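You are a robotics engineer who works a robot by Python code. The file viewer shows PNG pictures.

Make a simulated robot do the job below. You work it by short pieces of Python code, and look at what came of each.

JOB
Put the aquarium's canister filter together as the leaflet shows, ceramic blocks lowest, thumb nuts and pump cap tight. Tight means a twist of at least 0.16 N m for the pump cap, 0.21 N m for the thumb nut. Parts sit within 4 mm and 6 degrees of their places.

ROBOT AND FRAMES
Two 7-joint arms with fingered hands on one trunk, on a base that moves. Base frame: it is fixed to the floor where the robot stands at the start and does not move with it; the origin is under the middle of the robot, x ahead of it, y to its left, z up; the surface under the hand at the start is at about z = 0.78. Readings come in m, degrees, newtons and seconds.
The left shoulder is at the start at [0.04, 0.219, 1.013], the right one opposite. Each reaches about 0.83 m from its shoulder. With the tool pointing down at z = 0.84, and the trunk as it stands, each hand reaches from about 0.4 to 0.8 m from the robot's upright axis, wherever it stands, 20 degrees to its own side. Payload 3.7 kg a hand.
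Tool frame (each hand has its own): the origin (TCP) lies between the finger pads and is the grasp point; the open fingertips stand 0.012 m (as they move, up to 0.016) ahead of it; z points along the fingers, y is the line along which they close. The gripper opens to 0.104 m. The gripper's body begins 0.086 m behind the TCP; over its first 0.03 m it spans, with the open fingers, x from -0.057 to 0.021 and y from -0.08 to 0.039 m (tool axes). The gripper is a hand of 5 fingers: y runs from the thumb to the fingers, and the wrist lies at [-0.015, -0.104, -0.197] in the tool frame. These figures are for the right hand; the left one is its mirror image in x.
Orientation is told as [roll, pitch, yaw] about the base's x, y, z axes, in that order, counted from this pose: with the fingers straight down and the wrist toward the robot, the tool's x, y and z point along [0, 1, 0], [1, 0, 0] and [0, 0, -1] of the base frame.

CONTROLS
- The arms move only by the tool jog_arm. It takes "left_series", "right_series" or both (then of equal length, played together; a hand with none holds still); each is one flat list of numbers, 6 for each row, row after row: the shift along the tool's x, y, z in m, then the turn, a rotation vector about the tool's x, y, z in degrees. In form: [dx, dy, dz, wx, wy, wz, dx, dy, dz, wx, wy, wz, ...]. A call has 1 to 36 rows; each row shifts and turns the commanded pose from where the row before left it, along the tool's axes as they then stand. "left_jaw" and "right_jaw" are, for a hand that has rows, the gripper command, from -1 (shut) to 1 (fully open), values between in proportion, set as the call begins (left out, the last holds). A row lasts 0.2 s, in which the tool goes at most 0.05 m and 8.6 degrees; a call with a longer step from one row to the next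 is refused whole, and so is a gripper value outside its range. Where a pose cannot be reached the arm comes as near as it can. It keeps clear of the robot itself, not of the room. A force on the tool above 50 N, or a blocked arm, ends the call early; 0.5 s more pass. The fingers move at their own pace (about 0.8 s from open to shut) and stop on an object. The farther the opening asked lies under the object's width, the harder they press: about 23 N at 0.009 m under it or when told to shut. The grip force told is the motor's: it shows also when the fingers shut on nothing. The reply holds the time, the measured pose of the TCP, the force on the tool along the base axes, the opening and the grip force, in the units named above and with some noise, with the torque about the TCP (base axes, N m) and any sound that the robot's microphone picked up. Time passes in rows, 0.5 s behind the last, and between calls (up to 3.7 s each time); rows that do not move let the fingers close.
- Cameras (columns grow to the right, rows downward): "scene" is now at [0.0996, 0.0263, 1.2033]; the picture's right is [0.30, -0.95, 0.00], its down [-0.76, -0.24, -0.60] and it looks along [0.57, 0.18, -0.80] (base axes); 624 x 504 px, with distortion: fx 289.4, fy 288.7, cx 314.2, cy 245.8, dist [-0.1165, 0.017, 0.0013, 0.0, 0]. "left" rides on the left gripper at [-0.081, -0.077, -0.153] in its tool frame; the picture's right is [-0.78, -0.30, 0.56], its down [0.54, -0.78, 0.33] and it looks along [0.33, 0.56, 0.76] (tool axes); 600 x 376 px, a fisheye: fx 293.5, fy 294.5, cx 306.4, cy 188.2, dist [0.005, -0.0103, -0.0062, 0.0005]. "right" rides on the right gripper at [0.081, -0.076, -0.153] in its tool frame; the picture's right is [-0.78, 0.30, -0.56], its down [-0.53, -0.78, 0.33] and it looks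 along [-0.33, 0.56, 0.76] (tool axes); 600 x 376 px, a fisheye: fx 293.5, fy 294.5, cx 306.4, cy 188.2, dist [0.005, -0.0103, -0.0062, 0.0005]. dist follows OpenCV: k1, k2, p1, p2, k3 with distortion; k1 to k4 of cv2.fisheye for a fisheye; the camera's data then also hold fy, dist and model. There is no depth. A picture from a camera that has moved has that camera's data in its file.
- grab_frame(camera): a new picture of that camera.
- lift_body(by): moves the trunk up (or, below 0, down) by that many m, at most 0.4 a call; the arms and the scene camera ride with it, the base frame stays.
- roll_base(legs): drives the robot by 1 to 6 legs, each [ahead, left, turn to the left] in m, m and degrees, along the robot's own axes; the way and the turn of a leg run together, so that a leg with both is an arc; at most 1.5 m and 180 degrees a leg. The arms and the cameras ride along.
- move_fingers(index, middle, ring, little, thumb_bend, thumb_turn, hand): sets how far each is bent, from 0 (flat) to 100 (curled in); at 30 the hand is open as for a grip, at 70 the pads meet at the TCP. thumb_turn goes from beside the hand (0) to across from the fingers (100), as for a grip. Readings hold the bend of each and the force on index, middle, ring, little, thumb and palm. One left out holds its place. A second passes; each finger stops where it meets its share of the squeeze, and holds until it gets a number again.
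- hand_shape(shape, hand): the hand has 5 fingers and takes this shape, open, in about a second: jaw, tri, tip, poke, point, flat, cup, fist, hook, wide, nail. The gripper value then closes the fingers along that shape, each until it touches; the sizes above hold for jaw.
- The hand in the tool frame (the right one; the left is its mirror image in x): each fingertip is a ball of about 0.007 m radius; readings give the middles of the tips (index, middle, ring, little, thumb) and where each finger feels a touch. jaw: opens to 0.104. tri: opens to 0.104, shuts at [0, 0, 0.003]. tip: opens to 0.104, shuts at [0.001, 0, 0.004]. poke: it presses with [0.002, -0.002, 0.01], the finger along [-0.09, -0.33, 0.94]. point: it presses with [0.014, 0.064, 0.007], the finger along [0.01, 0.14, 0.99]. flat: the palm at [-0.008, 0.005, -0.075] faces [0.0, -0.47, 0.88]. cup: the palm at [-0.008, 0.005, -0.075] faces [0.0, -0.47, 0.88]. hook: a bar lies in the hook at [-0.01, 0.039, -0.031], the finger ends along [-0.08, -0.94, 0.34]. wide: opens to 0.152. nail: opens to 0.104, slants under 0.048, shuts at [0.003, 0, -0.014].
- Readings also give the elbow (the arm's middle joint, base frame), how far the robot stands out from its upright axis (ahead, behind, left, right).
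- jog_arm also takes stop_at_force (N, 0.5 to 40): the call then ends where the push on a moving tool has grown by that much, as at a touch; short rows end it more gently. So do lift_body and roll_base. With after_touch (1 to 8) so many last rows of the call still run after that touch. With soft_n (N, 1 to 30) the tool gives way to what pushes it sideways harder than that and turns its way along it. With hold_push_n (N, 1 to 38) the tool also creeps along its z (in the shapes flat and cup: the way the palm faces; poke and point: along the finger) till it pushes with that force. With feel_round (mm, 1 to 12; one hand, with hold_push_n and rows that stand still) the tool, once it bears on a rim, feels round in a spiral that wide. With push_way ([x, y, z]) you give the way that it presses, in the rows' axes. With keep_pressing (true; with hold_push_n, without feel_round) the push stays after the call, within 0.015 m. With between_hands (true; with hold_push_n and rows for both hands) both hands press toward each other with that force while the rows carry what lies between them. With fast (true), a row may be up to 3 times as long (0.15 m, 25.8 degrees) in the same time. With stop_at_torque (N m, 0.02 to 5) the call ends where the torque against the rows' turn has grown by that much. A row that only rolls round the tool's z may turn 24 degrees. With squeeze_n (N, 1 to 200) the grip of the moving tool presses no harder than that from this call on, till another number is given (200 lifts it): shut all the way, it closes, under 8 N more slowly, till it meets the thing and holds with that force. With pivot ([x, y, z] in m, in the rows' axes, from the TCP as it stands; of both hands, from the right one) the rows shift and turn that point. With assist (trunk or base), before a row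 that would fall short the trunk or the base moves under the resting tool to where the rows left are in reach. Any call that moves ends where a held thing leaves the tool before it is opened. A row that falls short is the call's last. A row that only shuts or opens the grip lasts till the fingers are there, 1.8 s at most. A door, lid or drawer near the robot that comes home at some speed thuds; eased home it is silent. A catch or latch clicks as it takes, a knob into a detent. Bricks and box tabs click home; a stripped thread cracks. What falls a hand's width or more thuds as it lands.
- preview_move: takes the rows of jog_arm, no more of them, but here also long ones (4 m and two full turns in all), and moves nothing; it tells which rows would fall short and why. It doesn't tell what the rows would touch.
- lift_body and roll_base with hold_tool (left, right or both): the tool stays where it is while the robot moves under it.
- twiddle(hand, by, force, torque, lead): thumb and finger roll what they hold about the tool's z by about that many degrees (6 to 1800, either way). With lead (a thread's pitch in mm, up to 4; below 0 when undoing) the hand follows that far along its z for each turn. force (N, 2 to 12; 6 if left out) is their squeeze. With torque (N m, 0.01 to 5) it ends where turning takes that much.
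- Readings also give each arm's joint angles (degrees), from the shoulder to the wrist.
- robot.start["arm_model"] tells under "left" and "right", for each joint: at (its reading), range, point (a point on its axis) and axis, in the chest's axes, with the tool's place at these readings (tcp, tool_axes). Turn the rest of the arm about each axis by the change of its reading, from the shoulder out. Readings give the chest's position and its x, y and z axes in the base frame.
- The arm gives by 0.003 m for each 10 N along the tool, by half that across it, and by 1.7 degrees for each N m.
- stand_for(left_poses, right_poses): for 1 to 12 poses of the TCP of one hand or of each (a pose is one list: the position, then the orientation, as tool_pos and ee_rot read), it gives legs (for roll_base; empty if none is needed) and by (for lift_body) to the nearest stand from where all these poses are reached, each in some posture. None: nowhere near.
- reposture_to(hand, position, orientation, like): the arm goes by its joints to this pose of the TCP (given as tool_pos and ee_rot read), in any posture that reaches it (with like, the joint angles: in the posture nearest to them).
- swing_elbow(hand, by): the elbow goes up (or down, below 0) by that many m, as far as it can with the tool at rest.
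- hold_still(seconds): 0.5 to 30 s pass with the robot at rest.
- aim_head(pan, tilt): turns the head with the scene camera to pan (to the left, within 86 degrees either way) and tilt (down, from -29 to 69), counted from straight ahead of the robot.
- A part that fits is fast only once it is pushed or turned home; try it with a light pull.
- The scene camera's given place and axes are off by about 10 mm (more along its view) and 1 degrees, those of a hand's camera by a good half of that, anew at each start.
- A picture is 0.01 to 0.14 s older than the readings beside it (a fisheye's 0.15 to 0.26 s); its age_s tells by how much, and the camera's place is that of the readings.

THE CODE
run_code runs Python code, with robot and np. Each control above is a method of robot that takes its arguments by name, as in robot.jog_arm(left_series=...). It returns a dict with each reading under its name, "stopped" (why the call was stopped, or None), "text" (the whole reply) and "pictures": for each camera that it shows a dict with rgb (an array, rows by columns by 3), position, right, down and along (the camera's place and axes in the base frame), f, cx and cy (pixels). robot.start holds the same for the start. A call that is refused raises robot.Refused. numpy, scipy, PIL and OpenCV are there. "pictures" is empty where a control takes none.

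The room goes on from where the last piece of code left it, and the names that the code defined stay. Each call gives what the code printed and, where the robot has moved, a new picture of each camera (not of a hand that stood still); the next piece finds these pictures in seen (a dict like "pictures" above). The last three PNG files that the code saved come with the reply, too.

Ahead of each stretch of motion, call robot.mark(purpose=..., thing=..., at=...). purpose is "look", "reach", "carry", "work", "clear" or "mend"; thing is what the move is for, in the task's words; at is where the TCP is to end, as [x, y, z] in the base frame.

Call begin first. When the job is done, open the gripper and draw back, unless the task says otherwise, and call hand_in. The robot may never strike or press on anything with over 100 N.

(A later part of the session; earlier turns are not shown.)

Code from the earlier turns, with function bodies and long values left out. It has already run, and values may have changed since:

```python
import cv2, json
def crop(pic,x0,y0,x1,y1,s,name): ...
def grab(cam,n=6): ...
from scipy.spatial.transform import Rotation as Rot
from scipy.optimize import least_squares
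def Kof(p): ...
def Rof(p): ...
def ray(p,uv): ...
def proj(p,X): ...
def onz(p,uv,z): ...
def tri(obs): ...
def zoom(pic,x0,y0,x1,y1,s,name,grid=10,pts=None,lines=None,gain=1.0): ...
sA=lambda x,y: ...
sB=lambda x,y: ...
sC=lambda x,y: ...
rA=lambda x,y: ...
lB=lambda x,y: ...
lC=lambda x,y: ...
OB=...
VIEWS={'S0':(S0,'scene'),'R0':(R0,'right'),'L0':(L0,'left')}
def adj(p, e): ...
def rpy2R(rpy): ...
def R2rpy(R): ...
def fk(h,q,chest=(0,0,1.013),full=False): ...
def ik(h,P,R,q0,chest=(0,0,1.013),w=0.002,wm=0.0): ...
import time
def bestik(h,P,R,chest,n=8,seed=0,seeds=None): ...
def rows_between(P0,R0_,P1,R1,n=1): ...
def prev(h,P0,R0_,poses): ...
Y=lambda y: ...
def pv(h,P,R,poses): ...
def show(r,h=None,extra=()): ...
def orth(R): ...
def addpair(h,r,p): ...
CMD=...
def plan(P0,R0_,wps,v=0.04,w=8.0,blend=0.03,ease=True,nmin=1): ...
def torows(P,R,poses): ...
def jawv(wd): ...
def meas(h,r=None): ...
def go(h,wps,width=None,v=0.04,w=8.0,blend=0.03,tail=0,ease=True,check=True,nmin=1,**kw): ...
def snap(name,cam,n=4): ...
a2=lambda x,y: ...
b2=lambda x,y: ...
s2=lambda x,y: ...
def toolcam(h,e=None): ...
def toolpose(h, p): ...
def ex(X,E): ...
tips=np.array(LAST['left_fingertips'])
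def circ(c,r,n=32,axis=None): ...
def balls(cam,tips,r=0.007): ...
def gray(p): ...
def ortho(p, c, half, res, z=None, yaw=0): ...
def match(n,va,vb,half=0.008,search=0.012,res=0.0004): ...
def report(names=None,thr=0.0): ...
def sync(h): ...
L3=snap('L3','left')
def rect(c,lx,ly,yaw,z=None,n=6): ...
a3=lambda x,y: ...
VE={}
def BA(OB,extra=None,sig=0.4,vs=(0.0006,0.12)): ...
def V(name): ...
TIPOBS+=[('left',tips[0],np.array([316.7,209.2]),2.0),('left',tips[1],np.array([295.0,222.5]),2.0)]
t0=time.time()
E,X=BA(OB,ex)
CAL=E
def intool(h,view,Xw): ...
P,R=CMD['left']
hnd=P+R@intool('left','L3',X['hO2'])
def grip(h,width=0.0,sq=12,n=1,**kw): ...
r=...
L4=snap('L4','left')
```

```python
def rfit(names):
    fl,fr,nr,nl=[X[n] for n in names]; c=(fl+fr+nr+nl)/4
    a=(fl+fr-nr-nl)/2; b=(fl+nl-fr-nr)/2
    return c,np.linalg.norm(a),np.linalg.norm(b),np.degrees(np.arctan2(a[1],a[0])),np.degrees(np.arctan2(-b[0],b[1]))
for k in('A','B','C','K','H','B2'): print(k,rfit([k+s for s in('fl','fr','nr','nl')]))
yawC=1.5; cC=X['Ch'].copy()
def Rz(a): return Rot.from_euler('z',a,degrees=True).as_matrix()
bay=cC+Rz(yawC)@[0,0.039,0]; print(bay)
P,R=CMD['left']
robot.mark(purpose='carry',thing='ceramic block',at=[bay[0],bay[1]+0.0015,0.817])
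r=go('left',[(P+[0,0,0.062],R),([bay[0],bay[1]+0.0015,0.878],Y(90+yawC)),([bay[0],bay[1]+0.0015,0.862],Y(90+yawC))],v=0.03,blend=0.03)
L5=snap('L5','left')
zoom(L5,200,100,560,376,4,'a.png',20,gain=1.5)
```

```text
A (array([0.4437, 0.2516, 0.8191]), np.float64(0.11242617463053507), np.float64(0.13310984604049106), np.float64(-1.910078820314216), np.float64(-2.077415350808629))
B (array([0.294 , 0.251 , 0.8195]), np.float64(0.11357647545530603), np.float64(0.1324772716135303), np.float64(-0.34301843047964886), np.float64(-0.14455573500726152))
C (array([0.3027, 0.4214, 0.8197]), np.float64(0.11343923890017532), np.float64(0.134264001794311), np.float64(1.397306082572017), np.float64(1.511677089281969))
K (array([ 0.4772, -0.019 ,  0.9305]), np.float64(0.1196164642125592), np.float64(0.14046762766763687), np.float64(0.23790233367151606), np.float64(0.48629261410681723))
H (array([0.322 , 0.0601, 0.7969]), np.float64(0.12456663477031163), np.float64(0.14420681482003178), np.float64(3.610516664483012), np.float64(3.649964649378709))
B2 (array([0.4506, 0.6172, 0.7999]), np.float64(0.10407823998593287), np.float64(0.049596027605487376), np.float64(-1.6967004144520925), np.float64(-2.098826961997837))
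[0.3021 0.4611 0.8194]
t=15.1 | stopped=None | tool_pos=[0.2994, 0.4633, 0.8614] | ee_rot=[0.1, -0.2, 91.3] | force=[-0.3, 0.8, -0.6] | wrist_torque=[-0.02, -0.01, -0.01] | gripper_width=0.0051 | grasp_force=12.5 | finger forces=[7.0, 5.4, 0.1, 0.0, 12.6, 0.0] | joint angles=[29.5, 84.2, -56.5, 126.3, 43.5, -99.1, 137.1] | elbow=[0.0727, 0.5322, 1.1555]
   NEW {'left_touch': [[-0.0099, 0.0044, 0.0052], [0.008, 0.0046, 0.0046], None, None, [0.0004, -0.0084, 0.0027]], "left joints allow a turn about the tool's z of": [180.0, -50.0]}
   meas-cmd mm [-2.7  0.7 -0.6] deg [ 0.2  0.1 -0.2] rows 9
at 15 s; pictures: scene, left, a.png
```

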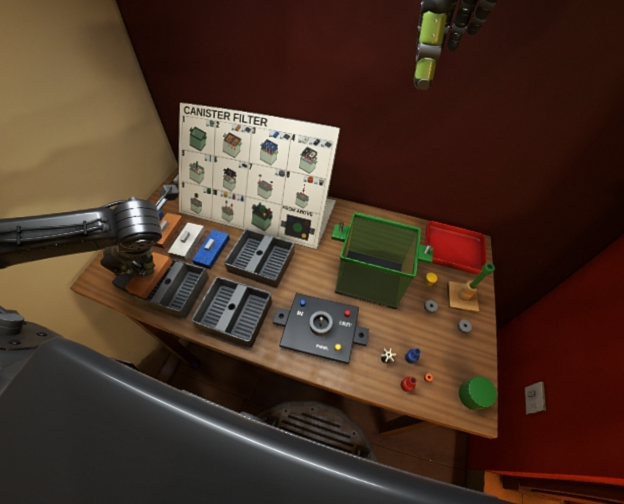

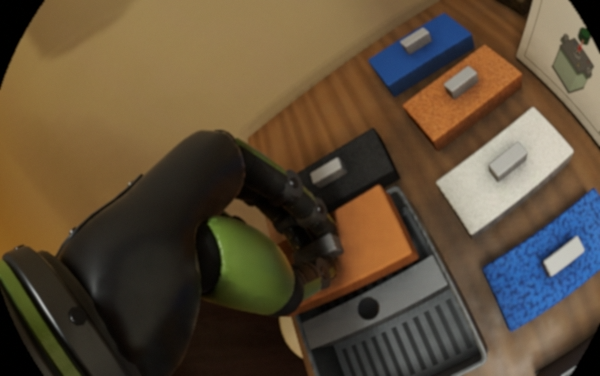

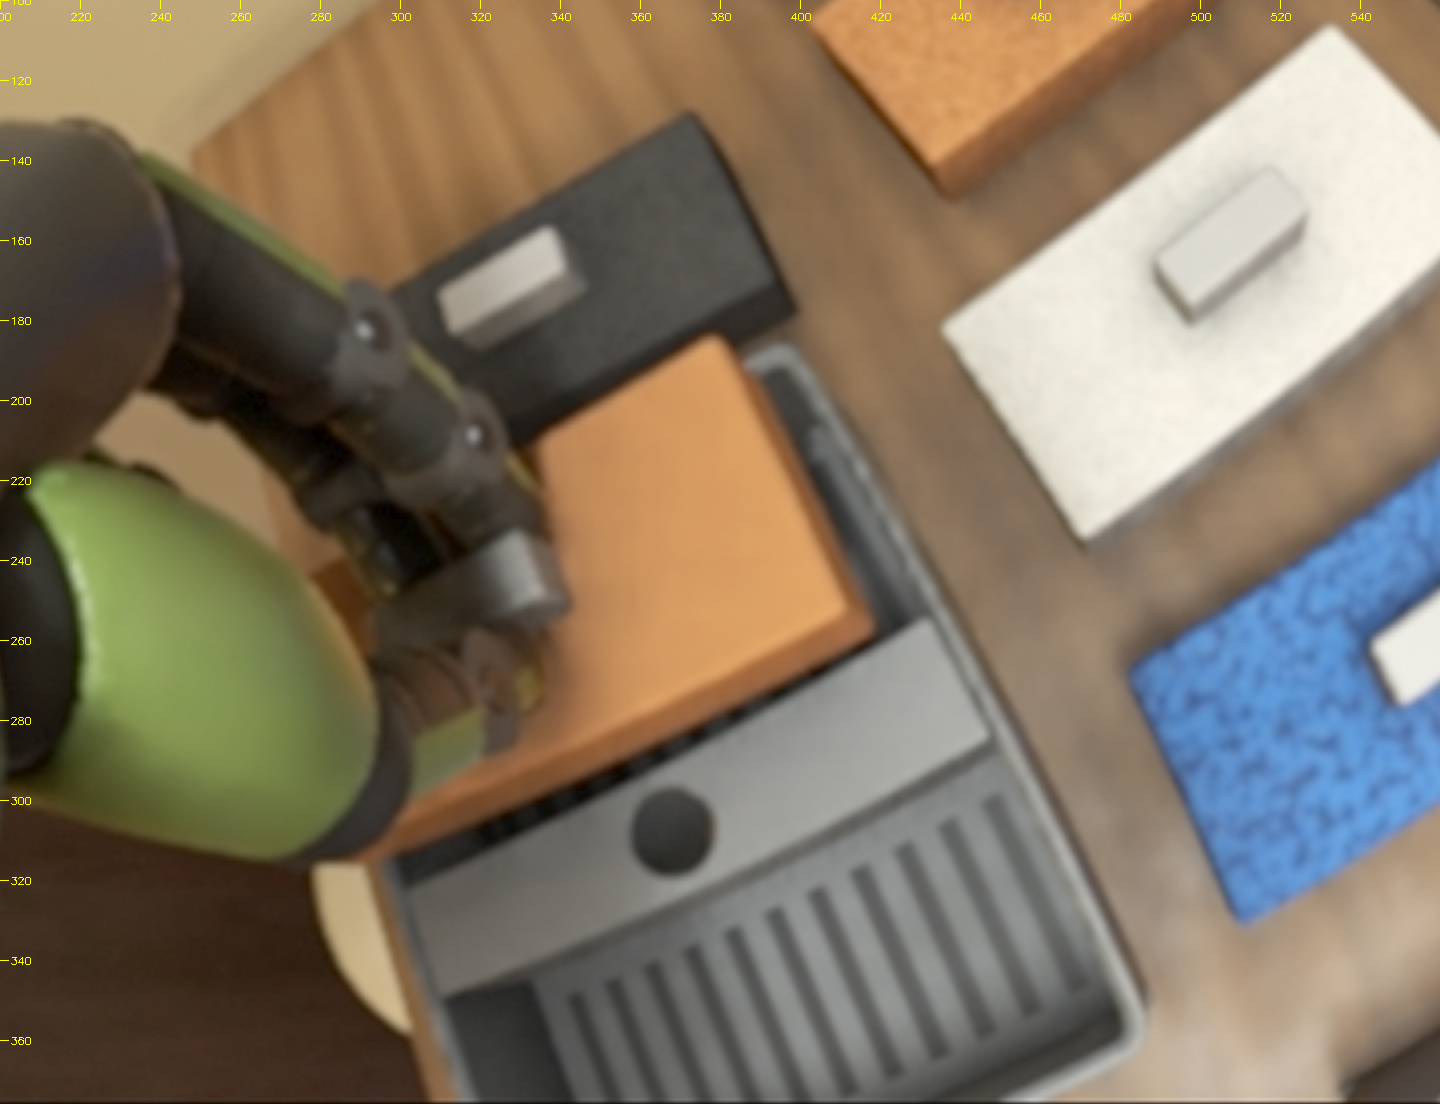

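```python
from scipy.ndimage import map_coordinates, gaussian_filter
def seg(a,b,n=None,t0=0.08,t1=0.92):
    a=np.array(a,float); b=np.array(b,float); n=n or max(3,int(np.linalg.norm(b-a)/0.003))
    return a+np.linspace(t0,t1,n)[:,None]*(b-a)
def edgefit(cams,model,x0,sig,masks=None,rng=(6,4,2.5,2),verbose=True,wt=0.35):
    # model(x) -> list of (N,3) polylines (same for all cams) or model(x,i)
    if isinstance(cams,dict): cams=[cams]; masks=[masks]
    masks=masks or [None]*len(cams)
    ims=[gaussian_filter(np.sqrt(c['rgb'].astype(float)/255),(0.7,0.7,0)) for c in cams]
    x=np.array(x0,float); x0=x.copy(); sig=np.array(sig,float)
    mdl=(lambda x,i:model(x,i)) if model.__code__.co_argcount-len(model.__defaults__ or ())==2 else (lambda x,i:model(x))
    for r_ in rng:
        T=[]
        for ci,cam in enumerate(cams):
            Ls=mdl(x,ci); U=[];N=[]
            for Lk in Ls:
                u=proj(cam,Lk); t=np.gradient(u,axis=0); t/=np.linalg.norm(t,axis=1)[:,None]+1e-12; U.append(u); N.append(np.c_[-t[:,1],t[:,0]])
            U=np.concatenate(U); N=np.concatenate(N); s=np.arange(-r_-1,r_+1.01,0.25)
            Q=U[:,None,:]+s[None,:,None]*N[:,None,:]
            I=np.stack([map_coordinates(ims[ci][...,c],[Q[...,1],Q[...,0]],order=3,mode='nearest') for c in range(3)],-1)
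            G=np.linalg.norm(np.gradient(I,axis=1),axis=2)*4
            ispk=np.zeros_like(G,bool); ispk[:,1:-1]=(G[:,1:-1]>=G[:,:-2])&(G[:,1:-1]>=G[:,2:])
            sc=G*ispk*np.exp(-.5*(s/r_)**2*1.5); j=np.clip(sc.argmax(1),1,len(s)-2); k=np.arange(len(U))
            den=G[k,j-1]-2*G[k,j]+G[k,j+1]; d=s[j]+.25*np.clip(.5*(G[k,j-1]-G[k,j+1])/np.where(np.abs(den)<1e-9,1,den),-1,1)
            H,W=cam['rgb'].shape[:2]; ok=(sc[k,j]>0.008)&(U[:,0]>3)&(U[:,0]<W-4)&(U[:,1]>3)&(U[:,1]<H-4)
            if masks[ci] is not None:
                mk=masks[ci]; ok&=~mk[np.clip(U[:,1].round().astype(int),0,H-1),np.clip(U[:,0].round().astype(int),0,W-1)]
            T.append((U+d[:,None]*N,N,ok,np.minimum(1,G[k,j]/0.04)))
        def f(x):
            r=[(x-x0)/sig]
            for ci,cam in enumerate(cams):
                Tg,N,ok,w=T[ci]; u=proj(cam,np.concatenate(mdl(x,ci))); r.append((((u-Tg)*N).sum(1)*w)[ok]/wt)
            return np.concatenate(r)
        s_=least_squares(f,x,loss='cauchy',f_scale=1.5,x_scale=sig); x=s_.x
    res=s_.fun[len(x):]*wt
    if verbose: print('fit',x.round(4),'n',len(res),'med',np.median(np.abs(res)).round(2),'sd',np.sqrt(np.diag(np.linalg.inv(s_.jac.T@s_.jac+1e-9*np.eye(len(x))))).round(4))
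    return x
def pmask(polys,shape=(376,600)):
    m=np.zeros(shape,np.uint8)
    for p in polys: cv2.fillPoly(m,[np.array(p,np.int32)],1)
    return m.astype(bool)
HANDL=pmask([[(0,240),(130,165),(200,125),(240,128),(305,168),(328,198),(340,222),(346,250),(341,280),(328,296),(300,306),(285,320),(250,320),(205,305),(190,376),(0,376)]])
def boxedges(c,R,dims,cam,bottom=True):
    # visible edges of a box; c = centre of its top face, local z up
    lx,ly,lz=dims; e=R.T@(cam['position']-c); out=[]
    T=lambda p:np.array(p)@R.T+c
    for sx in(1,-1):
        out.append(T(seg([sx*lx/2,-ly/2,0],[sx*lx/2,ly/2,0]))); out.append(T(seg([-lx/2,sx*ly/2,0],[lx/2,sx*ly/2,0])))
    return out,T,e
BLK=(0.104,0.050,0.020); HDL=(0.030,0.012,0.014)
def blockmodel(Rbase,sides):
    def m(x):
        c=x[:3]; R=Rbase@Rot.from_rotvec(np.radians(x[3:6])).as_matrix(); T=lambda p:np.array(p)@R.T+c; out=[]
        lx,ly,lz=BLK; hx,hy,hz=HDL
        for s in(1,-1):
            out+=[T(seg([s*lx/2,-ly/2,0],[s*lx/2,ly/2,0])),T(seg([-lx/2,s*ly/2,0],[lx/2,s*ly/2,0]))]
            out+=[T(seg([s*hx/2,-hy/2,hz],[s*hx/2,hy/2,hz],3,.25,.75)),T(seg([-hx/2,s*hy/2,hz],[hx/2,s*hy/2,hz]))]
        for a,s in sides:
            out.append(T(seg([s*lx/2,-ly/2,-lz],[s*lx/2,ly/2,-lz])) if a=='x' else T(seg([-lx/2,s*ly/2,-lz],[lx/2,s*ly/2,-lz])))
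        return out
    return m
def lines(cam,Ls): return [proj(cam,L) for L in Ls]
# lying blocks (world), with free dimensions to check them
def freeblock(x):
    c=x[:3]; R=Rz(x[3]); T=lambda p:np.array(p)@R.T+c; out=[]; lx,ly=x[4:6]; hx,hy,hz=x[6:9]
    for s in(1,-1):
        out+=[T(seg([s*lx/2,-ly/2,0],[s*lx/2,ly/2,0])),T(seg([-lx/2,s*ly/2,0],[lx/2,s*ly/2,0]))]
        out+=[T(seg([s*hx/2,-hy/2,hz],[s*hx/2,hy/2,hz],3,.25,.75)),T(seg([-hx/2,s*hy/2,hz],[hx/2,s*hy/2,hz]))]
    return out
LL=[]
for nm,c,yw in(('W',[.4335,.461,.8],-1),('O1',[.45,.5435,.8],3),('B1',[.433,.386,.8],-1),('B2',[.4505,.617,.8],-1.7)):
    x=edgefit(L5,freeblock,c+[yw,.104,.05,.03,.012,.014],[.005,.005,.0003,3,.002,.002,.002,.002,.002],HANDL,rng=(8,5,3,2)); LL+=lines(L5,freeblock(x))
zoom(L5,340,0,600,340,4,'a.png',20,gain=1.5,lines=LL)
print(onz(L5,(200+671/4,100+832/4),0.8194))
for uv in[(405,890),(925,617),(990,738),(442,997),(785,343),(1143,1035)]: print(uv,Rz(-1.5)@(onz(L5,(200+uv[0]/4,100+uv[1]/4),0.8194)-onz(L5,(200+671/4,100+832/4),0.8194)))
```

```text
Traceback (most recent call last):
  File "code23", line 73, in <module>
    x=edgefit(L5,freeblock,c+[yw,.104,.05,.03,.012,.014],[.005,.005,.0003,3,.002,.002,.002,.002,.002],HANDL,rng=(8,5,3,2)); LL+=lines(L5,freeblock(x))
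  File "code23", line 35, in edgefit
    s_=least_squares(f,x,loss='cauchy',f_scale=1.5,x_scale=sig); x=s_.x
  File "code23", line 33, in f
    Tg,N,ok,w=T[ci]; u=proj(cam,np.concatenate(mdl(x,ci))); r.append((((u-Tg)*N).sum(1)*w)[ok]/wt)
                                                                        ~^~~
ValueError: operands could not be broadcast together with shapes (78,2) (126,2)
at 15 s; pictures: none, as the robot has not moved
```

```python
def seg(a,b,n=16,t0=0.08,t1=0.92):
    a=np.array(a,float); b=np.array(b,float)
    return a+np.linspace(t0,t1,n)[:,None]*(b-a)
LL=[]; BP={}
for nm,c,yw in(('W',[.4335,.461,.8],-1),('O1',[.45,.5435,.8],3),('B1',[.433,.386,.8],-1),('B2',[.4505,.617,.8],-1.7)):
    x=edgefit(L5,freeblock,c+[yw,.104,.05,.03,.012,.014],[.005,.005,.0003,3,.002,.002,.002,.002,.002],HANDL,rng=(8,5,3,2)); LL+=lines(L5,freeblock(x)); BP[nm]=x
zoom(L5,340,0,600,340,4,'a.png',20,gain=1.5,lines=LL)
print(onz(L5,(200+671/4,100+832/4),0.8194))
for uv in[(405,890),(925,617),(990,738),(442,997),(785,343),(1143,1035)]: print(uv,Rz(-1.5)@(onz(L5,(200+uv[0]/4,100+uv[1]/4),0.8194)-onz(L5,(200+671/4,100+832/4),0.8194)))
```

```text
fit [0.4367 0.4636 0.8    3.1183 0.1044 0.0498 0.0331 0.0108 0.0118] n 102 med 0.08 sd [0.0001 0.0001 0.0003 0.0951 0.0002 0.0001 0.0005 0.0001 0.0002]
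fit [0.4499 0.5424 0.8    2.9595 0.1037 0.0493 0.0296 0.012  0.0131] n 102 med 0.09 sd [0.0001 0.0002 0.0003 0.1258 0.0002 0.0002 0.0003 0.0001 0.0001]
fit [ 0.4356  0.3872  0.8    -0.483   0.1087  0.0494  0.0307  0.0125  0.0087] n 81 med 0.08 sd [0.0006 0.0001 0.0003 0.1162 0.0011 0.0001 0.0004 0.0001 0.0019]
fit [ 0.4498  0.6145  0.8    -2.1273  0.1036  0.0491  0.03    0.0126  0.0132] n 102 med 0.09 sd [0.0001 0.0003 0.0003 0.1883 0.0002 0.0002 0.0003 0.0002 0.0001]
[0.3031 0.4218 0.8194]
(405, 890) [-0.0547  0.0107  0.    ]
(925, 617) [0.0544 0.0116 0.    ]
(990, 738) [ 0.0548 -0.0109  0.    ]
(442, 997) [-0.0545 -0.0115  0.    ]
(785, 343) [0.0563 0.0671 0.    ]
(1143, 1035) [ 0.0572 -0.0655  0.    ]
at 15 s; pictures: a.png
```

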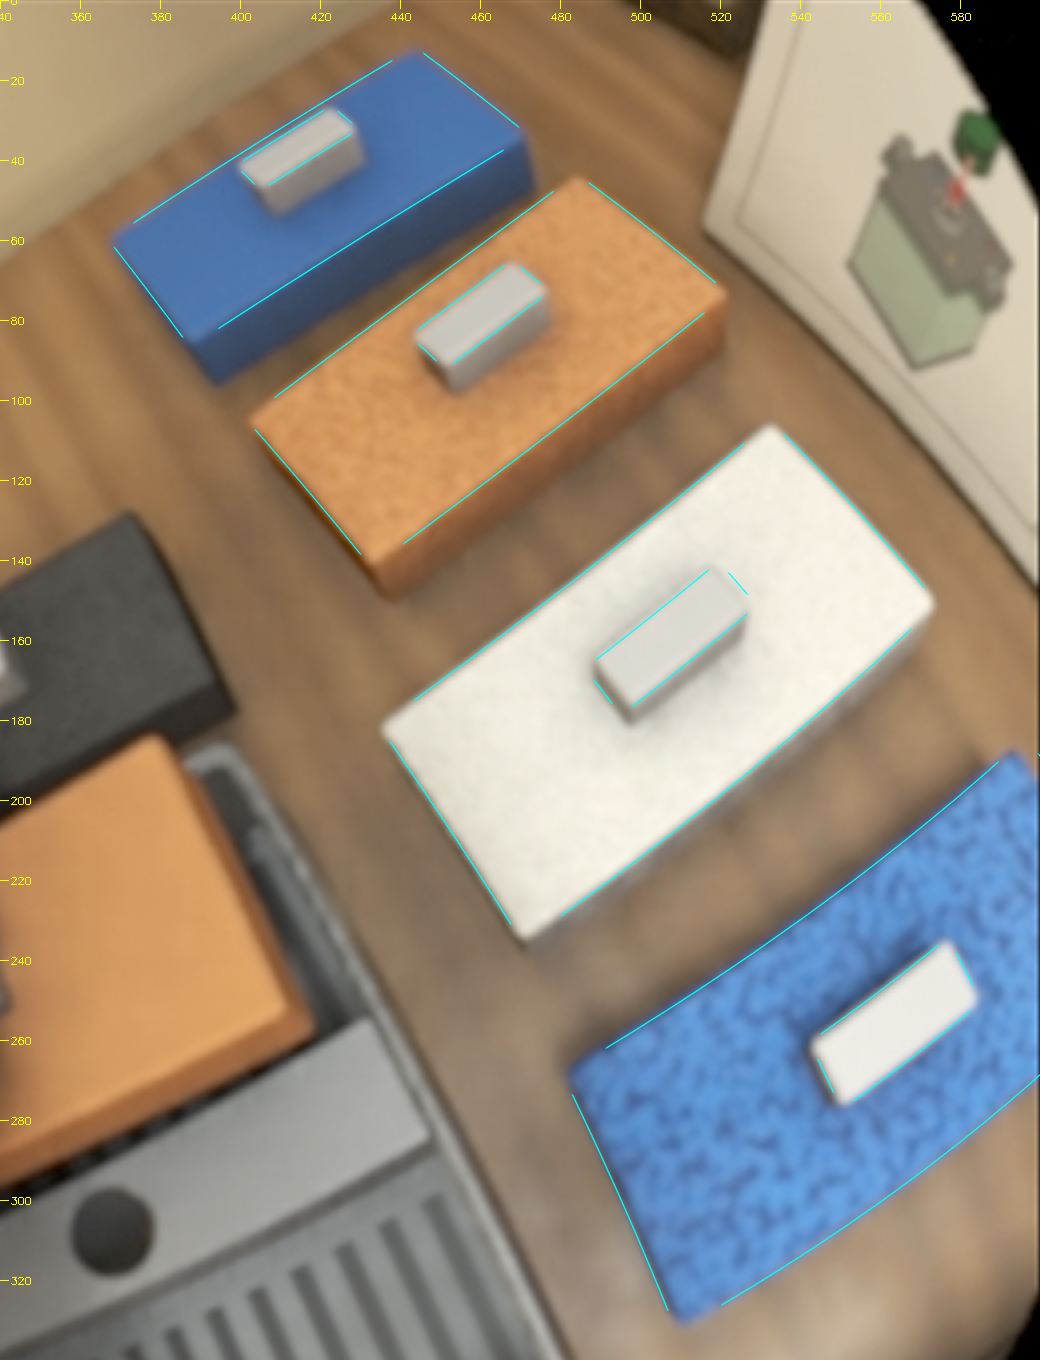

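```python
BLK=(0.104,0.0495,0.020); HDL=(0.030,0.012,0.0135)
ZB=0.8194
def basketmodel(Rbase=np.eye(3),free=False):
    def m(x):
        c=x[:3]; R=Rz(x[3])@Rbase if not free else Rot.from_rotvec(np.radians(x[3:6])).as_matrix()@Rbase
        T=lambda p:np.array(p)@R.T+c; out=[T(circ([0,0,0],0.0072,20))]
        for s in(1,-1):
            out+=[T(seg([-.055,s*.0111,0],[.055,s*.0111,0],24)),T(seg([s*.0572,-.067,0],[s*.0572,.067,0],20)),T(seg([-.057,s*.0672,0],[.057,s*.0672,0],20))]
        return out
    return m
def blockmask(cam,x,Rbase,grow=3):
    R=Rbase@Rot.from_rotvec(np.radians(x[3:6])).as_matrix()
    k=np.array([[a*BLK[0]/2,b*BLK[1]/2,-c*BLK[2]] for a in(1,-1) for b in(1,-1) for c in(0,1)])@R.T+x[:3]
    m=pmask([cv2.convexHull(proj(cam,k).astype(np.float32)).reshape(-1,2)])
    return cv2.dilate(m.astype(np.uint8),np.ones((2*grow+1,)*2,np.uint8)).astype(bool)
def camtool(h,cam):
    tc=toolcam(h); R=Rof(cam)@Rof(tc).T; return cam['position']-R@tc['position'],R
def fitheld(cam,sides,name='a.png',bas=None,yawb=0):
    P,R=camtool('left',cam); yw=R2rpy(R)[2]; yw=yw-90 if yw>0 else yw+90
    Rb=Rz(yw); c0=P+R@[0,-0.002,0.0132]
    m=blockmodel(Rb,sides); x=edgefit(cam,m,np.r_[c0,0,0,0],[.002,.001,.0015,4,4,3],HANDL,rng=(6,4,3,2))
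    LL=lines(cam,m(x)); Rk=Rb@Rot.from_rotvec(np.radians(x[3:6])).as_matrix()
    print('block in tool',R.T@(x[:3]-P),'block rpy',Rot.from_matrix(Rk).as_euler('xyz',degrees=True).round(2))
    xb=None
    if bas is not None:
        bm=basketmodel(); xb=edgefit(cam,bm,np.r_[bas,yawb],[.003,.003,.0008,2],HANDL|blockmask(cam,x,Rb),rng=(5,3,2,1.5)); LL+=lines(cam,bm(xb))
    zoom(cam,240,140,520,376,5,name,20,gain=1.5,lines=LL)
    return x[:3],Rk,xb,P,R
ck,Rk,xb,P,R=fitheld(L5,[('x',1),('y',-1)],bas=cC,yawb=1.5)
def bayerr(ck,Rk,xb,side):
    bot=ck+Rk@[0,0,-0.02]; tgt=xb[:3]+Rz(xb[3])@[0,side*0.038,0]
    print('bottom-bay',((bot-tgt)*1000).round(1),'top-bay',((ck-tgt)*1000).round(1),'turn',Rot.from_matrix(Rz(xb[3])@Rk.T).as_rotvec(degrees=True).round(2)); return tgt
tgt=bayerr(ck,Rk,xb,1)
```

```text
fit [ 0.2996  0.4602  0.8498 -1.2394  0.7525 -2.1206] n 62 med 0.1 sd [0.0001 0.0001 0.0005 0.2721 0.2393 0.1082]
block in tool [ 0.001  -0.0023  0.011 ] block rpy [-1.25  0.73 -0.9 ]
fit [0.3045 0.4214 0.8233 1.9427] n 96 med 0.13 sd [0.0001 0.     0.0002 0.0604]
bottom-bay [-3.9  0.4  6.4] top-bay [-3.6  0.8 26.4] turn [ 1.26 -0.72  2.84]
at 15 s; pictures: a.png
```

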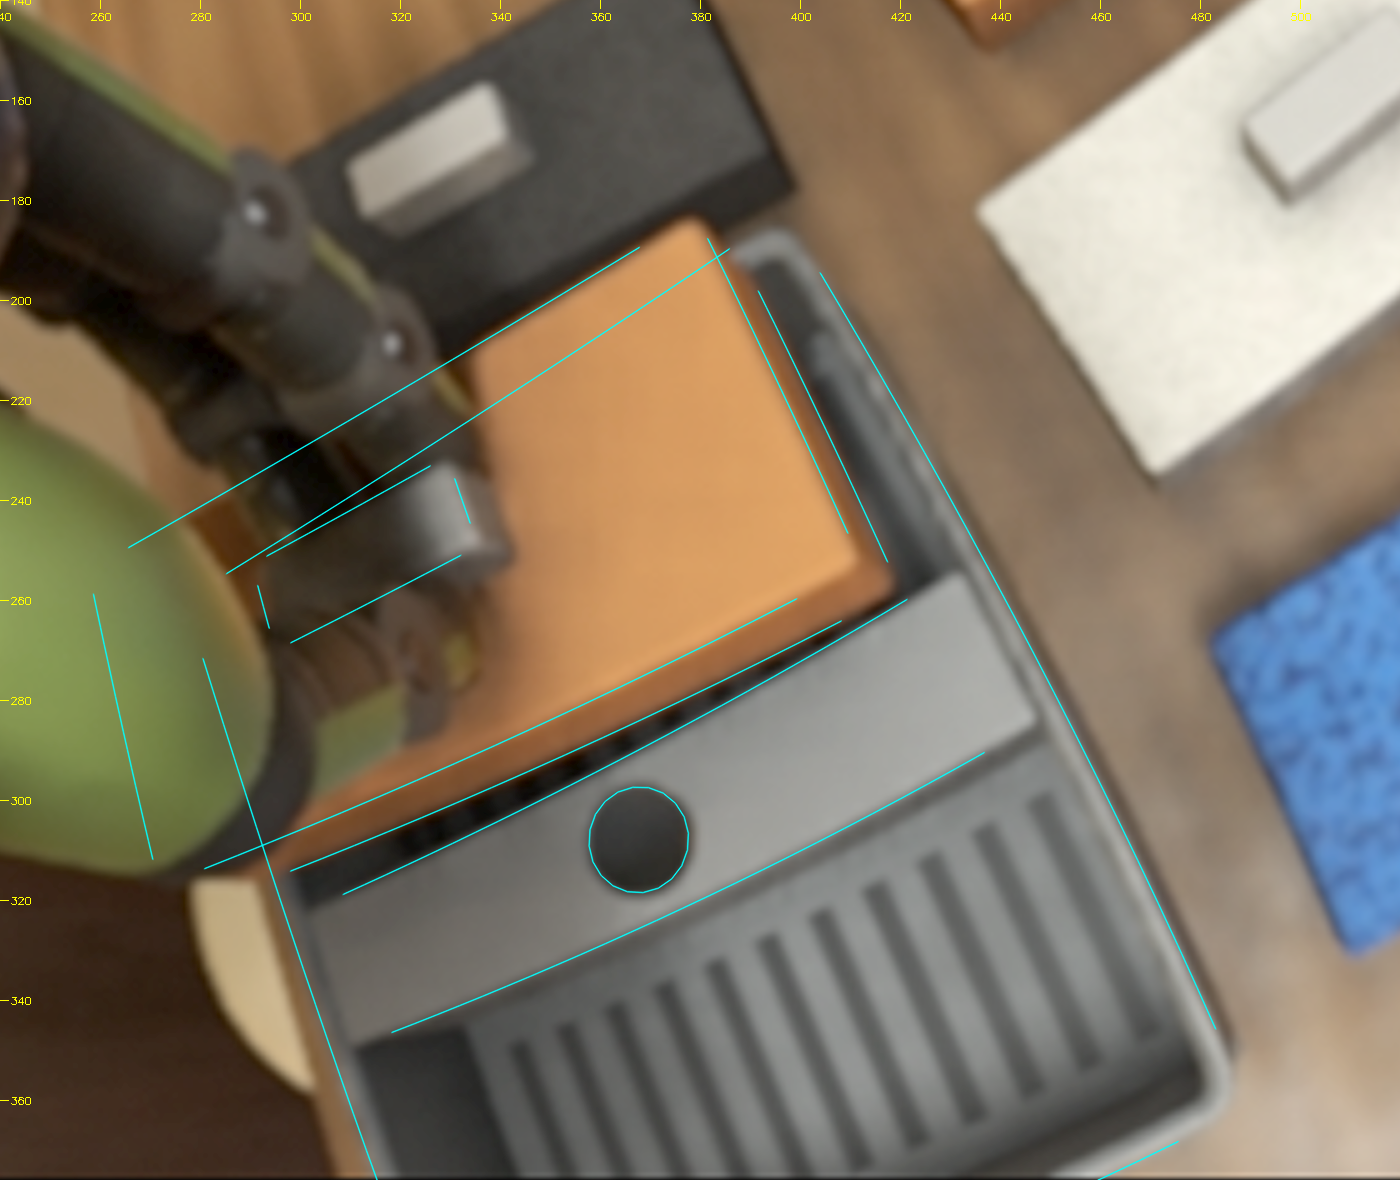

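```python
def freebasket(x):
    c=x[:3]; R=Rz(x[3]); T=lambda p:np.array(p)@R.T+c; out=[T(circ([0,0,0],x[4],20))]
    for s in(1,-1):
        out+=[T(seg([-.055,s*x[5],0],[.055,s*x[5],0],24)),T(seg([s*x[6],-.067,0],[s*x[6],.067,0],20)),T(seg([-.057,s*x[7],0],[.057,s*x[7],0],20))]
    return out
mk=HANDL|blockmask(L5,np.r_[ck,0,0,0],Rk)
x=edgefit(L5,freebasket,[.3031,.4218,.82,1.9,.0073,.0113,.058,.068],[.003,.003,.0001,2,.001,.001,.002,.002],mk,rng=(3,2,1.5))
for v,nm,yw in(('R0','Ah',-2),('L0','Ah',-2),('L0','Bh',-.2)):
    edgefit(V(v),freebasket,list(X[nm][:2])+[.82,yw,.0073,.0113,.058,.068],[.003,.003,.0001,2,.001,.001,.002,.002],None,rng=(2,1.5,1.2))
zoom(L5,380,170,500,376,6,'a.png',20,gain=1.5,lines=lines(L5,freebasket(x)))
for v in('L2','L3'):
    edgefit(V(v),freeblock,[.3095,.543,.8,-5,.104,.05,.03,.012,.014],[.005,.005,.0001,3,.002,.002,.002,.002,.002],HANDL,rng=(6,4,3,2))
    edgefit(V(v),freeblock,[.4505,.617,.8,-1.7,.104,.05,.03,.012,.014],[.005,.005,.0001,3,.002,.002,.002,.002,.002],HANDL,rng=(6,4,3,2))
```

```text
fit [0.3033 0.4218 0.82   1.9371 0.0076 0.0113 0.0581 0.0683] n 95 med 0.12 sd [0.0001 0.     0.0001 0.0632 0.0001 0.     0.0001 0.0002]
fit [ 0.4439  0.2519  0.82   -2.1144  0.0073  0.0113  0.0584  0.0685] n 149 med 0.1 sd [0.0001 0.0001 0.0001 0.1057 0.0001 0.0001 0.0001 0.0001]
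fit [ 0.442   0.2521  0.82   -2.2591  0.0057  0.0115  0.0562  0.0694] n 149 med 0.15 sd [0.0001 0.0001 0.0001 0.1236 0.0004 0.0001 0.0001 0.0001]
fit [ 0.2927  0.2517  0.82   -0.2422  0.0068  0.0113  0.0567  0.0693] n 149 med 0.13 sd [0.0001 0.0001 0.0001 0.1022 0.0003 0.0001 0.0001 0.0001]
fit [ 0.31    0.5424  0.8    -4.7483  0.1058  0.049   0.0304  0.0128  0.0154] n 102 med 0.15 sd [0.0001 0.0001 0.0001 0.138  0.0001 0.0002 0.0002 0.0001 0.0005]
fit [ 0.4507  0.6173  0.8    -2.2217  0.1049  0.0499  0.0303  0.0122  0.0135] n 102 med 0.06 sd [0.0001 0.0001 0.0001 0.1118 0.0001 0.0001 0.0003 0.0001 0.0002]
fit [ 0.3099  0.5425  0.8    -4.5901  0.1049  0.0488  0.0303  0.0125  0.0138] n 86 med 0.13 sd [0.0001 0.     0.0001 0.1231 0.0001 0.0002 0.0002 0.0001 0.0003]
fit [ 0.4508  0.6174  0.8    -2.2328  0.1053  0.0498  0.0302  0.012   0.0134] n 102 med 0.05 sd [0.0001 0.0001 0.0001 0.0916 0.0001 0.0001 0.0002 0.0001 0.0001]
at 15 s; pictures: a.png
```

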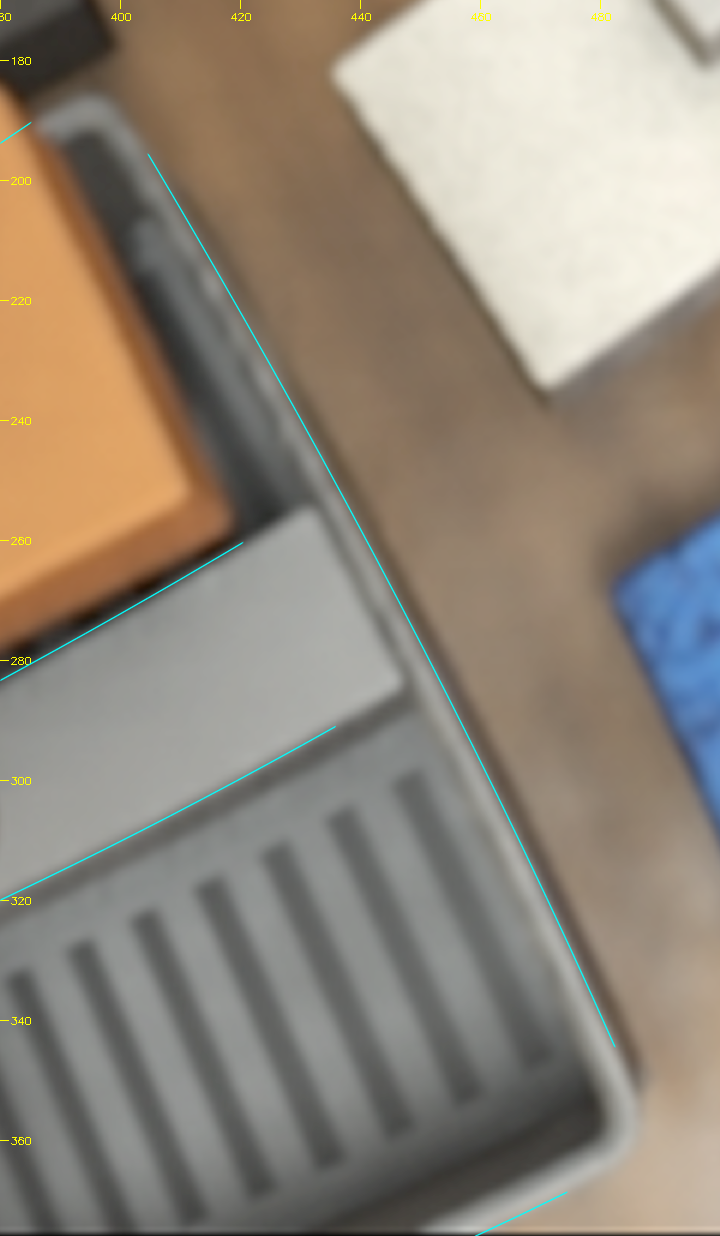

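```python
BLK=(0.105,0.0495,0.020); ZB=0.820
def basketmodel(Rbase=np.eye(3),free=False):
    def m(x):
        c=x[:3]; R=Rz(x[3])@Rbase if not free else Rot.from_rotvec(np.radians(x[3:6])).as_matrix()@Rbase
        T=lambda p:np.array(p)@R.T+c; out=[T(circ([0,0,0],0.0075,20))]
        for s in(1,-1):
            out+=[T(seg([-.055,s*.0113,0],[.055,s*.0113,0],24)),T(seg([s*.0581,-.067,0],[s*.0581,.067,0],20)),T(seg([-.057,s*.0683,0],[.057,s*.0683,0],20))]
        return out
    return m
cC=np.array([0.3033,0.4218,0.82]); yawC=1.94
ck,Rk,xb,P,R=fitheld(L5,[('x',1),('y',-1)],bas=cC,yawb=yawC); tgt=bayerr(ck,Rk,xb,1)
def corr(h,P,R,ck,Rk,cT,RT):
    # commanded pose that takes the held thing from (ck,Rk) to (cT,RT); P,R = tool pose in the same picture
    dR=RT@Rk.T; Pn=cT+dR@(P-ck); Pc,Rc=CMD[h]; return Pc+(Pn-P),dR@Rc
Pa,Ra=corr('left',P,R,ck,Rk,tgt+[0,0,0.025],Rz(xb[3])); print(Pa,R2rpy(Ra))
r=go('left',[(Pa,Ra)],v=0.004,w=2,nmin=2)
L6=snap('L6','left'); ck,Rk,xb,P,R=fitheld(L6,[('x',1),('y',-1)],bas=cC,yawb=yawC); tgt=bayerr(ck,Rk,xb,1)
```

```text
fit [ 0.2991  0.4602  0.8498 -1.2434  0.7567 -2.1274] n 61 med 0.11 sd [0.0001 0.0001 0.0005 0.2856 0.2403 0.1087]
block in tool [ 0.0015 -0.0023  0.011 ] block rpy [-1.26  0.73 -0.91]
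fit [0.3033 0.4218 0.8201 1.9366] n 96 med 0.12 sd [0.0001 0.     0.0002 0.0609]
bottom-bay [-3.2 -0.   9.7] top-bay [-2.9  0.4 29.7] turn [ 1.26 -0.72  2.84]
[0.3048 0.462  0.8574] [-0.7855 -1.2253 94.3452]
t=16.1 | stopped=None | tool_pos=[0.302, 0.4623, 0.8571] | ee_rot=[-0.8, -1.1, 94.0] | force=[0.3, 0.6, -2.6] | wrist_torque=[-0.02, 0.0, 0.02] | gripper_width=0.005 | grasp_force=11.6 | finger forces=[7.3, 5.2, 0.0, 0.0, 13.1, 0.0] | joint angles=[29.4, 82.2, -56.6, 125.4, 42.4, -101.4, 140.0] | elbow=[0.0786, 0.5298, 1.1469]
   NEW {'left_touch': [[-0.0086, 0.0034, 0.0036], [0.0087, 0.0041, 0.004], None, None, [0.0, -0.0087, 0.0028]], "left joints allow a turn about the tool's z of": [360.0, -40.0]}
   meas-cmd mm [-2.8  0.3 -0.3] deg [-0.12 -0.02 -0.35] rows 4
fit [ 0.3041  0.4612  0.8441 -0.0207 -2.2244 -2.3593] n 60 med 0.16 sd [0.0001 0.0001 0.0006 0.2777 0.4518 0.1474]
block in tool [-0.0012 -0.0022  0.0126] block rpy [ 0.03 -2.22  1.56]
fit [0.3033 0.4229 0.8195 2.5085] n 96 med 0.1 sd [0.0001 0.     0.0002 0.0631]
bottom-bay [3.2 0.4 4.6] top-bay [ 2.5  0.4 24.6] turn [-0.1   2.22  0.95]
at 16 s; pictures: scene, left, a.png
```

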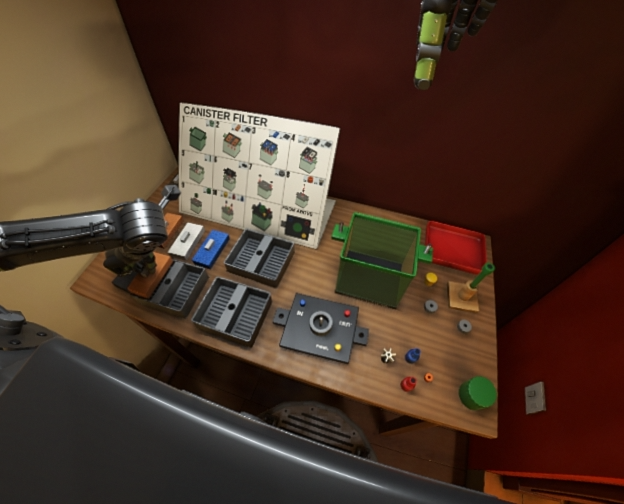

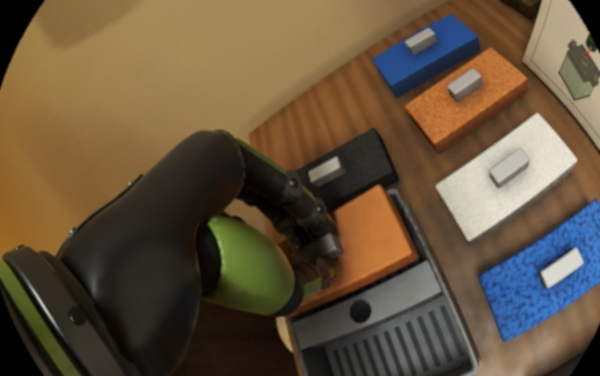

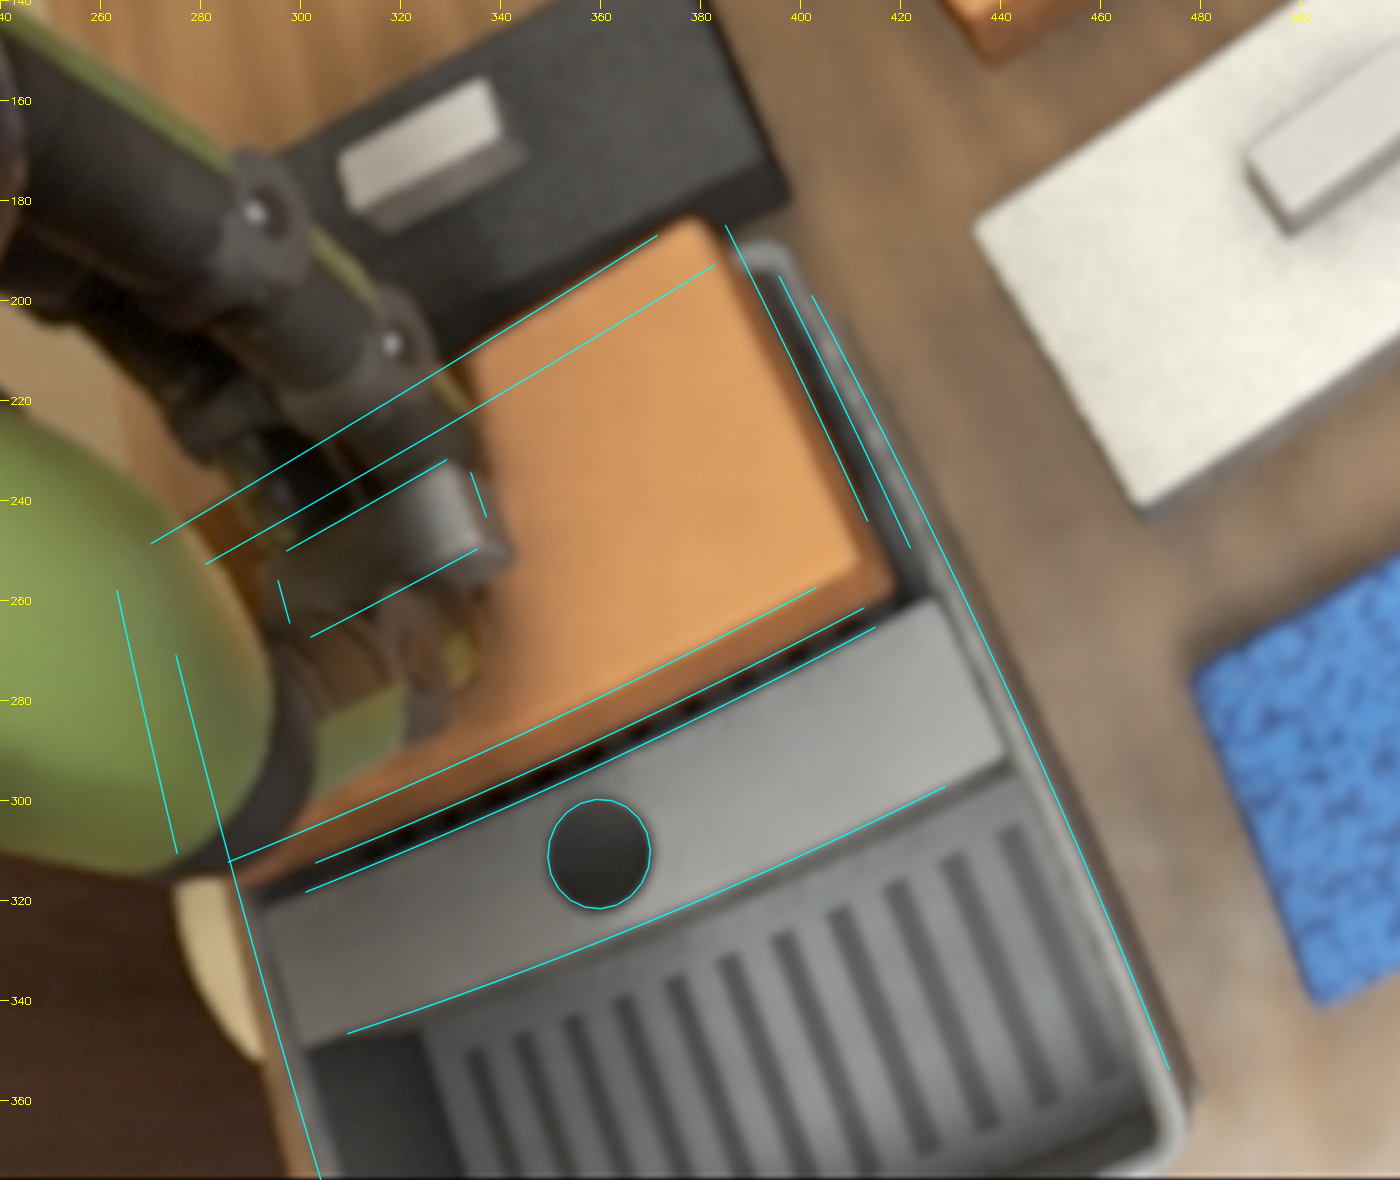

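```python
def fitheld(cam,sides,name='a.png',bas=None,yawb=0,init=None,rng=(5,3,2,1.5)):
    P,R=camtool('left',cam); yw=R2rpy(R)[2]
    Rt=Y(90).T if yw>0 else Y(-90).T
    t0=np.array([0.001,-0.0023,0.012]); Rt0=Rt@Rz(-2)
    if init is not None: t0,Rt0=init
    Rb=R@Rt0; c0=P+R@t0
    m=blockmodel(Rb,sides); x=edgefit(cam,m,np.r_[c0,0,0,0],[.002,.001,.001,3,3,3],HANDL,rng=rng)
    LL=lines(cam,m(x)); Rk=Rb@Rot.from_rotvec(np.radians(x[3:6])).as_matrix()
    global HELD; HELD=(R.T@(x[:3]-P),R.T@Rk)
    print('block in tool',HELD[0],'block rpy',Rot.from_matrix(Rk).as_euler('xyz',degrees=True).round(2))
    xb=None
    if bas is not None:
        bm=basketmodel(); xb=edgefit(cam,bm,np.r_[bas,yawb],[.003,.003,.0008,2],HANDL|blockmask(cam,x,Rb),rng=(5,3,2,1.5)); LL+=lines(cam,bm(xb))
    zoom(cam,240,140,520,376,4,name,20,gain=1.5,lines=LL)
    return x[:3],Rk,xb,P,R
fitheld(L5,[('x',1),('y',-1)],name=None)
ck,Rk,xb,P,R=fitheld(L6,[('x',1),('y',-1)],bas=cC,yawb=yawC,init=HELD,rng=(2,1.5)); tgt=bayerr(ck,Rk,xb,1)
Pa,Ra=corr('left',P,R,ck,Rk,tgt+[0,0,0.021],Rz(xb[3])); print(Pa,R2rpy(Ra),CMD['left'][0])
```

```text
fit [ 0.2991  0.4602  0.8497 -1.4194  0.7428 -0.1277] n 61 med 0.1 sd [0.0001 0.0001 0.0005 0.2849 0.2376 0.1084]
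block in tool [ 0.0015 -0.0023  0.0111] block rpy [-1.24  0.72 -0.91]
fit [ 0.3014  0.4608  0.8461 -0.2496  0.3487  0.0232] n 61 med 0.11 sd [0.0001 0.0001 0.0004 0.2894 0.2297 0.1087]
block in tool [ 0.0015 -0.0024  0.0106] block rpy [-0.34  0.18  1.8 ]
fit [0.3033 0.4229 0.8195 2.5223] n 96 med 0.1 sd [0.0001 0.     0.0002 0.062 ]
bottom-bay [-0.3 -0.2  6.6] top-bay [-0.2 -0.1 26.6] turn [ 0.34 -0.17  0.72]
[0.305  0.462  0.8518] [-0.982  -1.5547 95.0696] [0.3048 0.462  0.8574]
at 16 s; pictures: a.png
```

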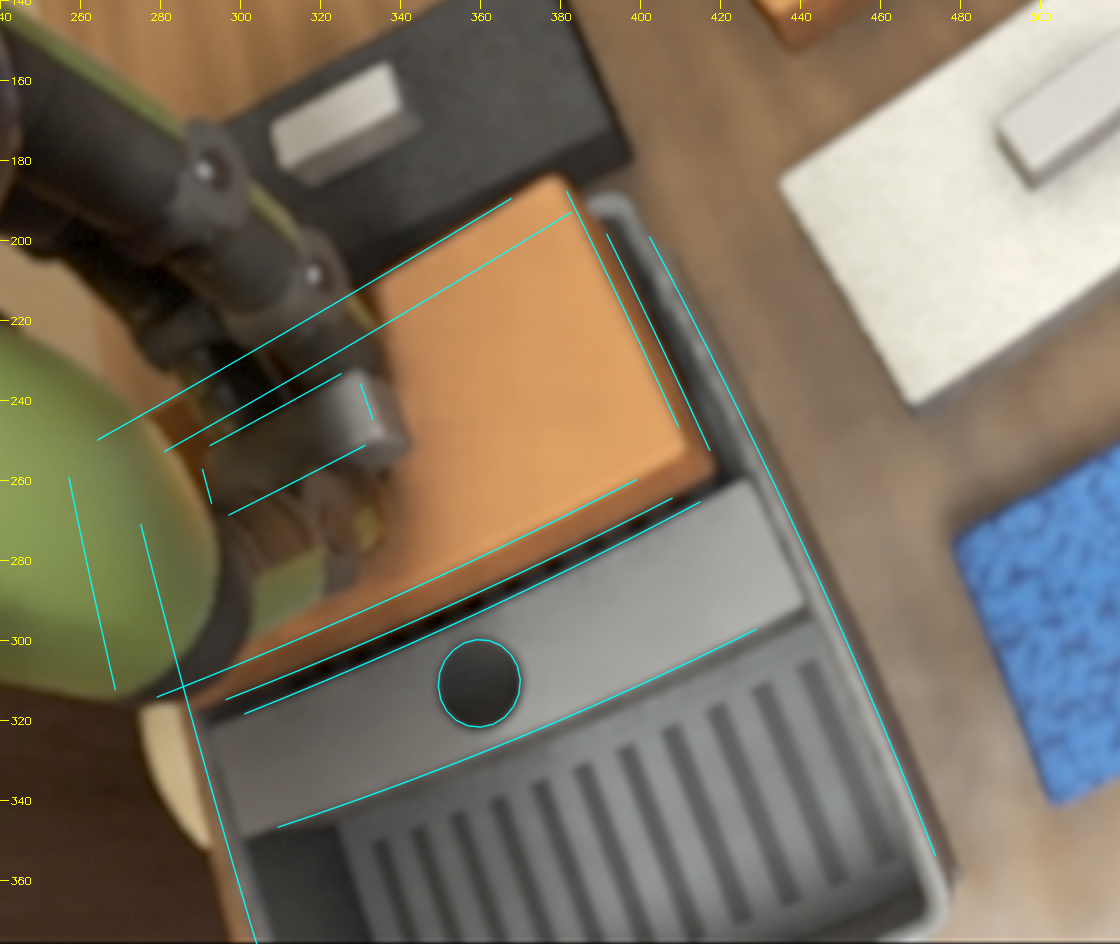

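```python
def run(h,poses,width=None,**kw):
    P,R=CMD[h]; a={h+'_series':torows(P,R,poses)}; a.update(kw)
    if width is not None: a[h+'_jaw']=jawv(width)
    r=robot.jog_arm(**a); Pe,Re=poses[-1]
    CMD[h]=(np.array(Pe,float),Re.copy()) if not r['stopped'] else meas(h,r)
    show(r,h); m=meas(h,r); print('   meas-end mm',((m[0]-Pe)*1000).round(1),'deg',Rot.from_matrix(m[1]@Re.T).as_rotvec(degrees=True).round(2),'rows',len(poses)); return r
def down(h,Pa,Ra,zfast,zend,force=3,step=0.0015,fstep=0.005,**kw):
    Pa=np.array(Pa,float); poses=[(Pa,Ra)]
    n=int(np.ceil(max(0,Pa[2]-zfast)/fstep))
    for z in np.linspace(Pa[2],zfast,n+1)[1:]: poses.append((np.r_[Pa[:2],z],Ra))
    z0=min(zfast,Pa[2]); n=int(np.ceil((z0-zend)/step))
    for z in np.linspace(z0,zend,n+1)[1:]: poses.append((np.r_[Pa[:2],z],Ra))
    return run(h,poses,stop_at_force=force,**kw)
Ra=Rz(0.4)@CMD['left'][1]
r=down('left',[0.305,0.462,0.853],Ra,0.820,0.808,force=3)
L7=snap('L7','left'); ck,Rk,xb,P,R=fitheld(L7,[],bas=cC,yawb=yawC,init=HELD,rng=(3,2,1.5)); tgt=bayerr(ck,Rk,xb,1)
```

```text
t=18.5 | stopped=stopped in row 9 (left hand): the force on the tool changed by as much as was asked; the commanded pose now lies on the row's line, as far along as the tool got | tool_pos=[0.3032, 0.4626, 0.8206] | ee_rot=[-0.7, -1.8, 94.3] | force=[-0.6, -1.1, 0.3] | wrist_torque=[0.04, -0.01, 0.0] | gripper_width=0.0052 | grasp_force=11.8 | finger forces=[7.0, 6.6, 0.1, 0.1, 13.1, 0.0] | joint angles=[26.6, 78.2, -58.7, 121.1, 37.9, -99.5, 141.5] | elbow=[0.0856, 0.5256, 1.1253]
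   NEW {'left_touch': [[-0.0092, 0.0029, 0.0038], [0.0091, 0.0043, 0.0046], None, None, [-0.0007, -0.0088, 0.0026]], "left joints allow a turn about the tool's z of": [360.0, -40.0], 'stopped in row 9 (left hand)': "the force on the tool changed by as much as was asked; the commanded pose now lies on the row's line, as far along as the tool got"}
   meas-end mm [-1.8  0.6 12.6] deg [ 0.57  0.13 -0.44] rows 16
fit [ 0.3024  0.4616  0.8096 -3.0278  0.4933 -0.3953] n 29 med 0.05 sd [0.0002 0.0004 0.001  0.803  0.8707 0.2245]
block in tool [ 0.002  -0.0016  0.0106] block rpy [-2.88  0.88  1.89]
fit [0.3042 0.4236 0.8199 1.7118] n 67 med 0.13 sd [0.0001 0.0001 0.0002 0.063 ]
bottom-bay [ -1.   -1.  -30.3] top-bay [ -0.7   0.  -10.3] turn [ 2.91 -0.79 -0.2 ]
at 19 s; pictures: scene, left, a.png
```

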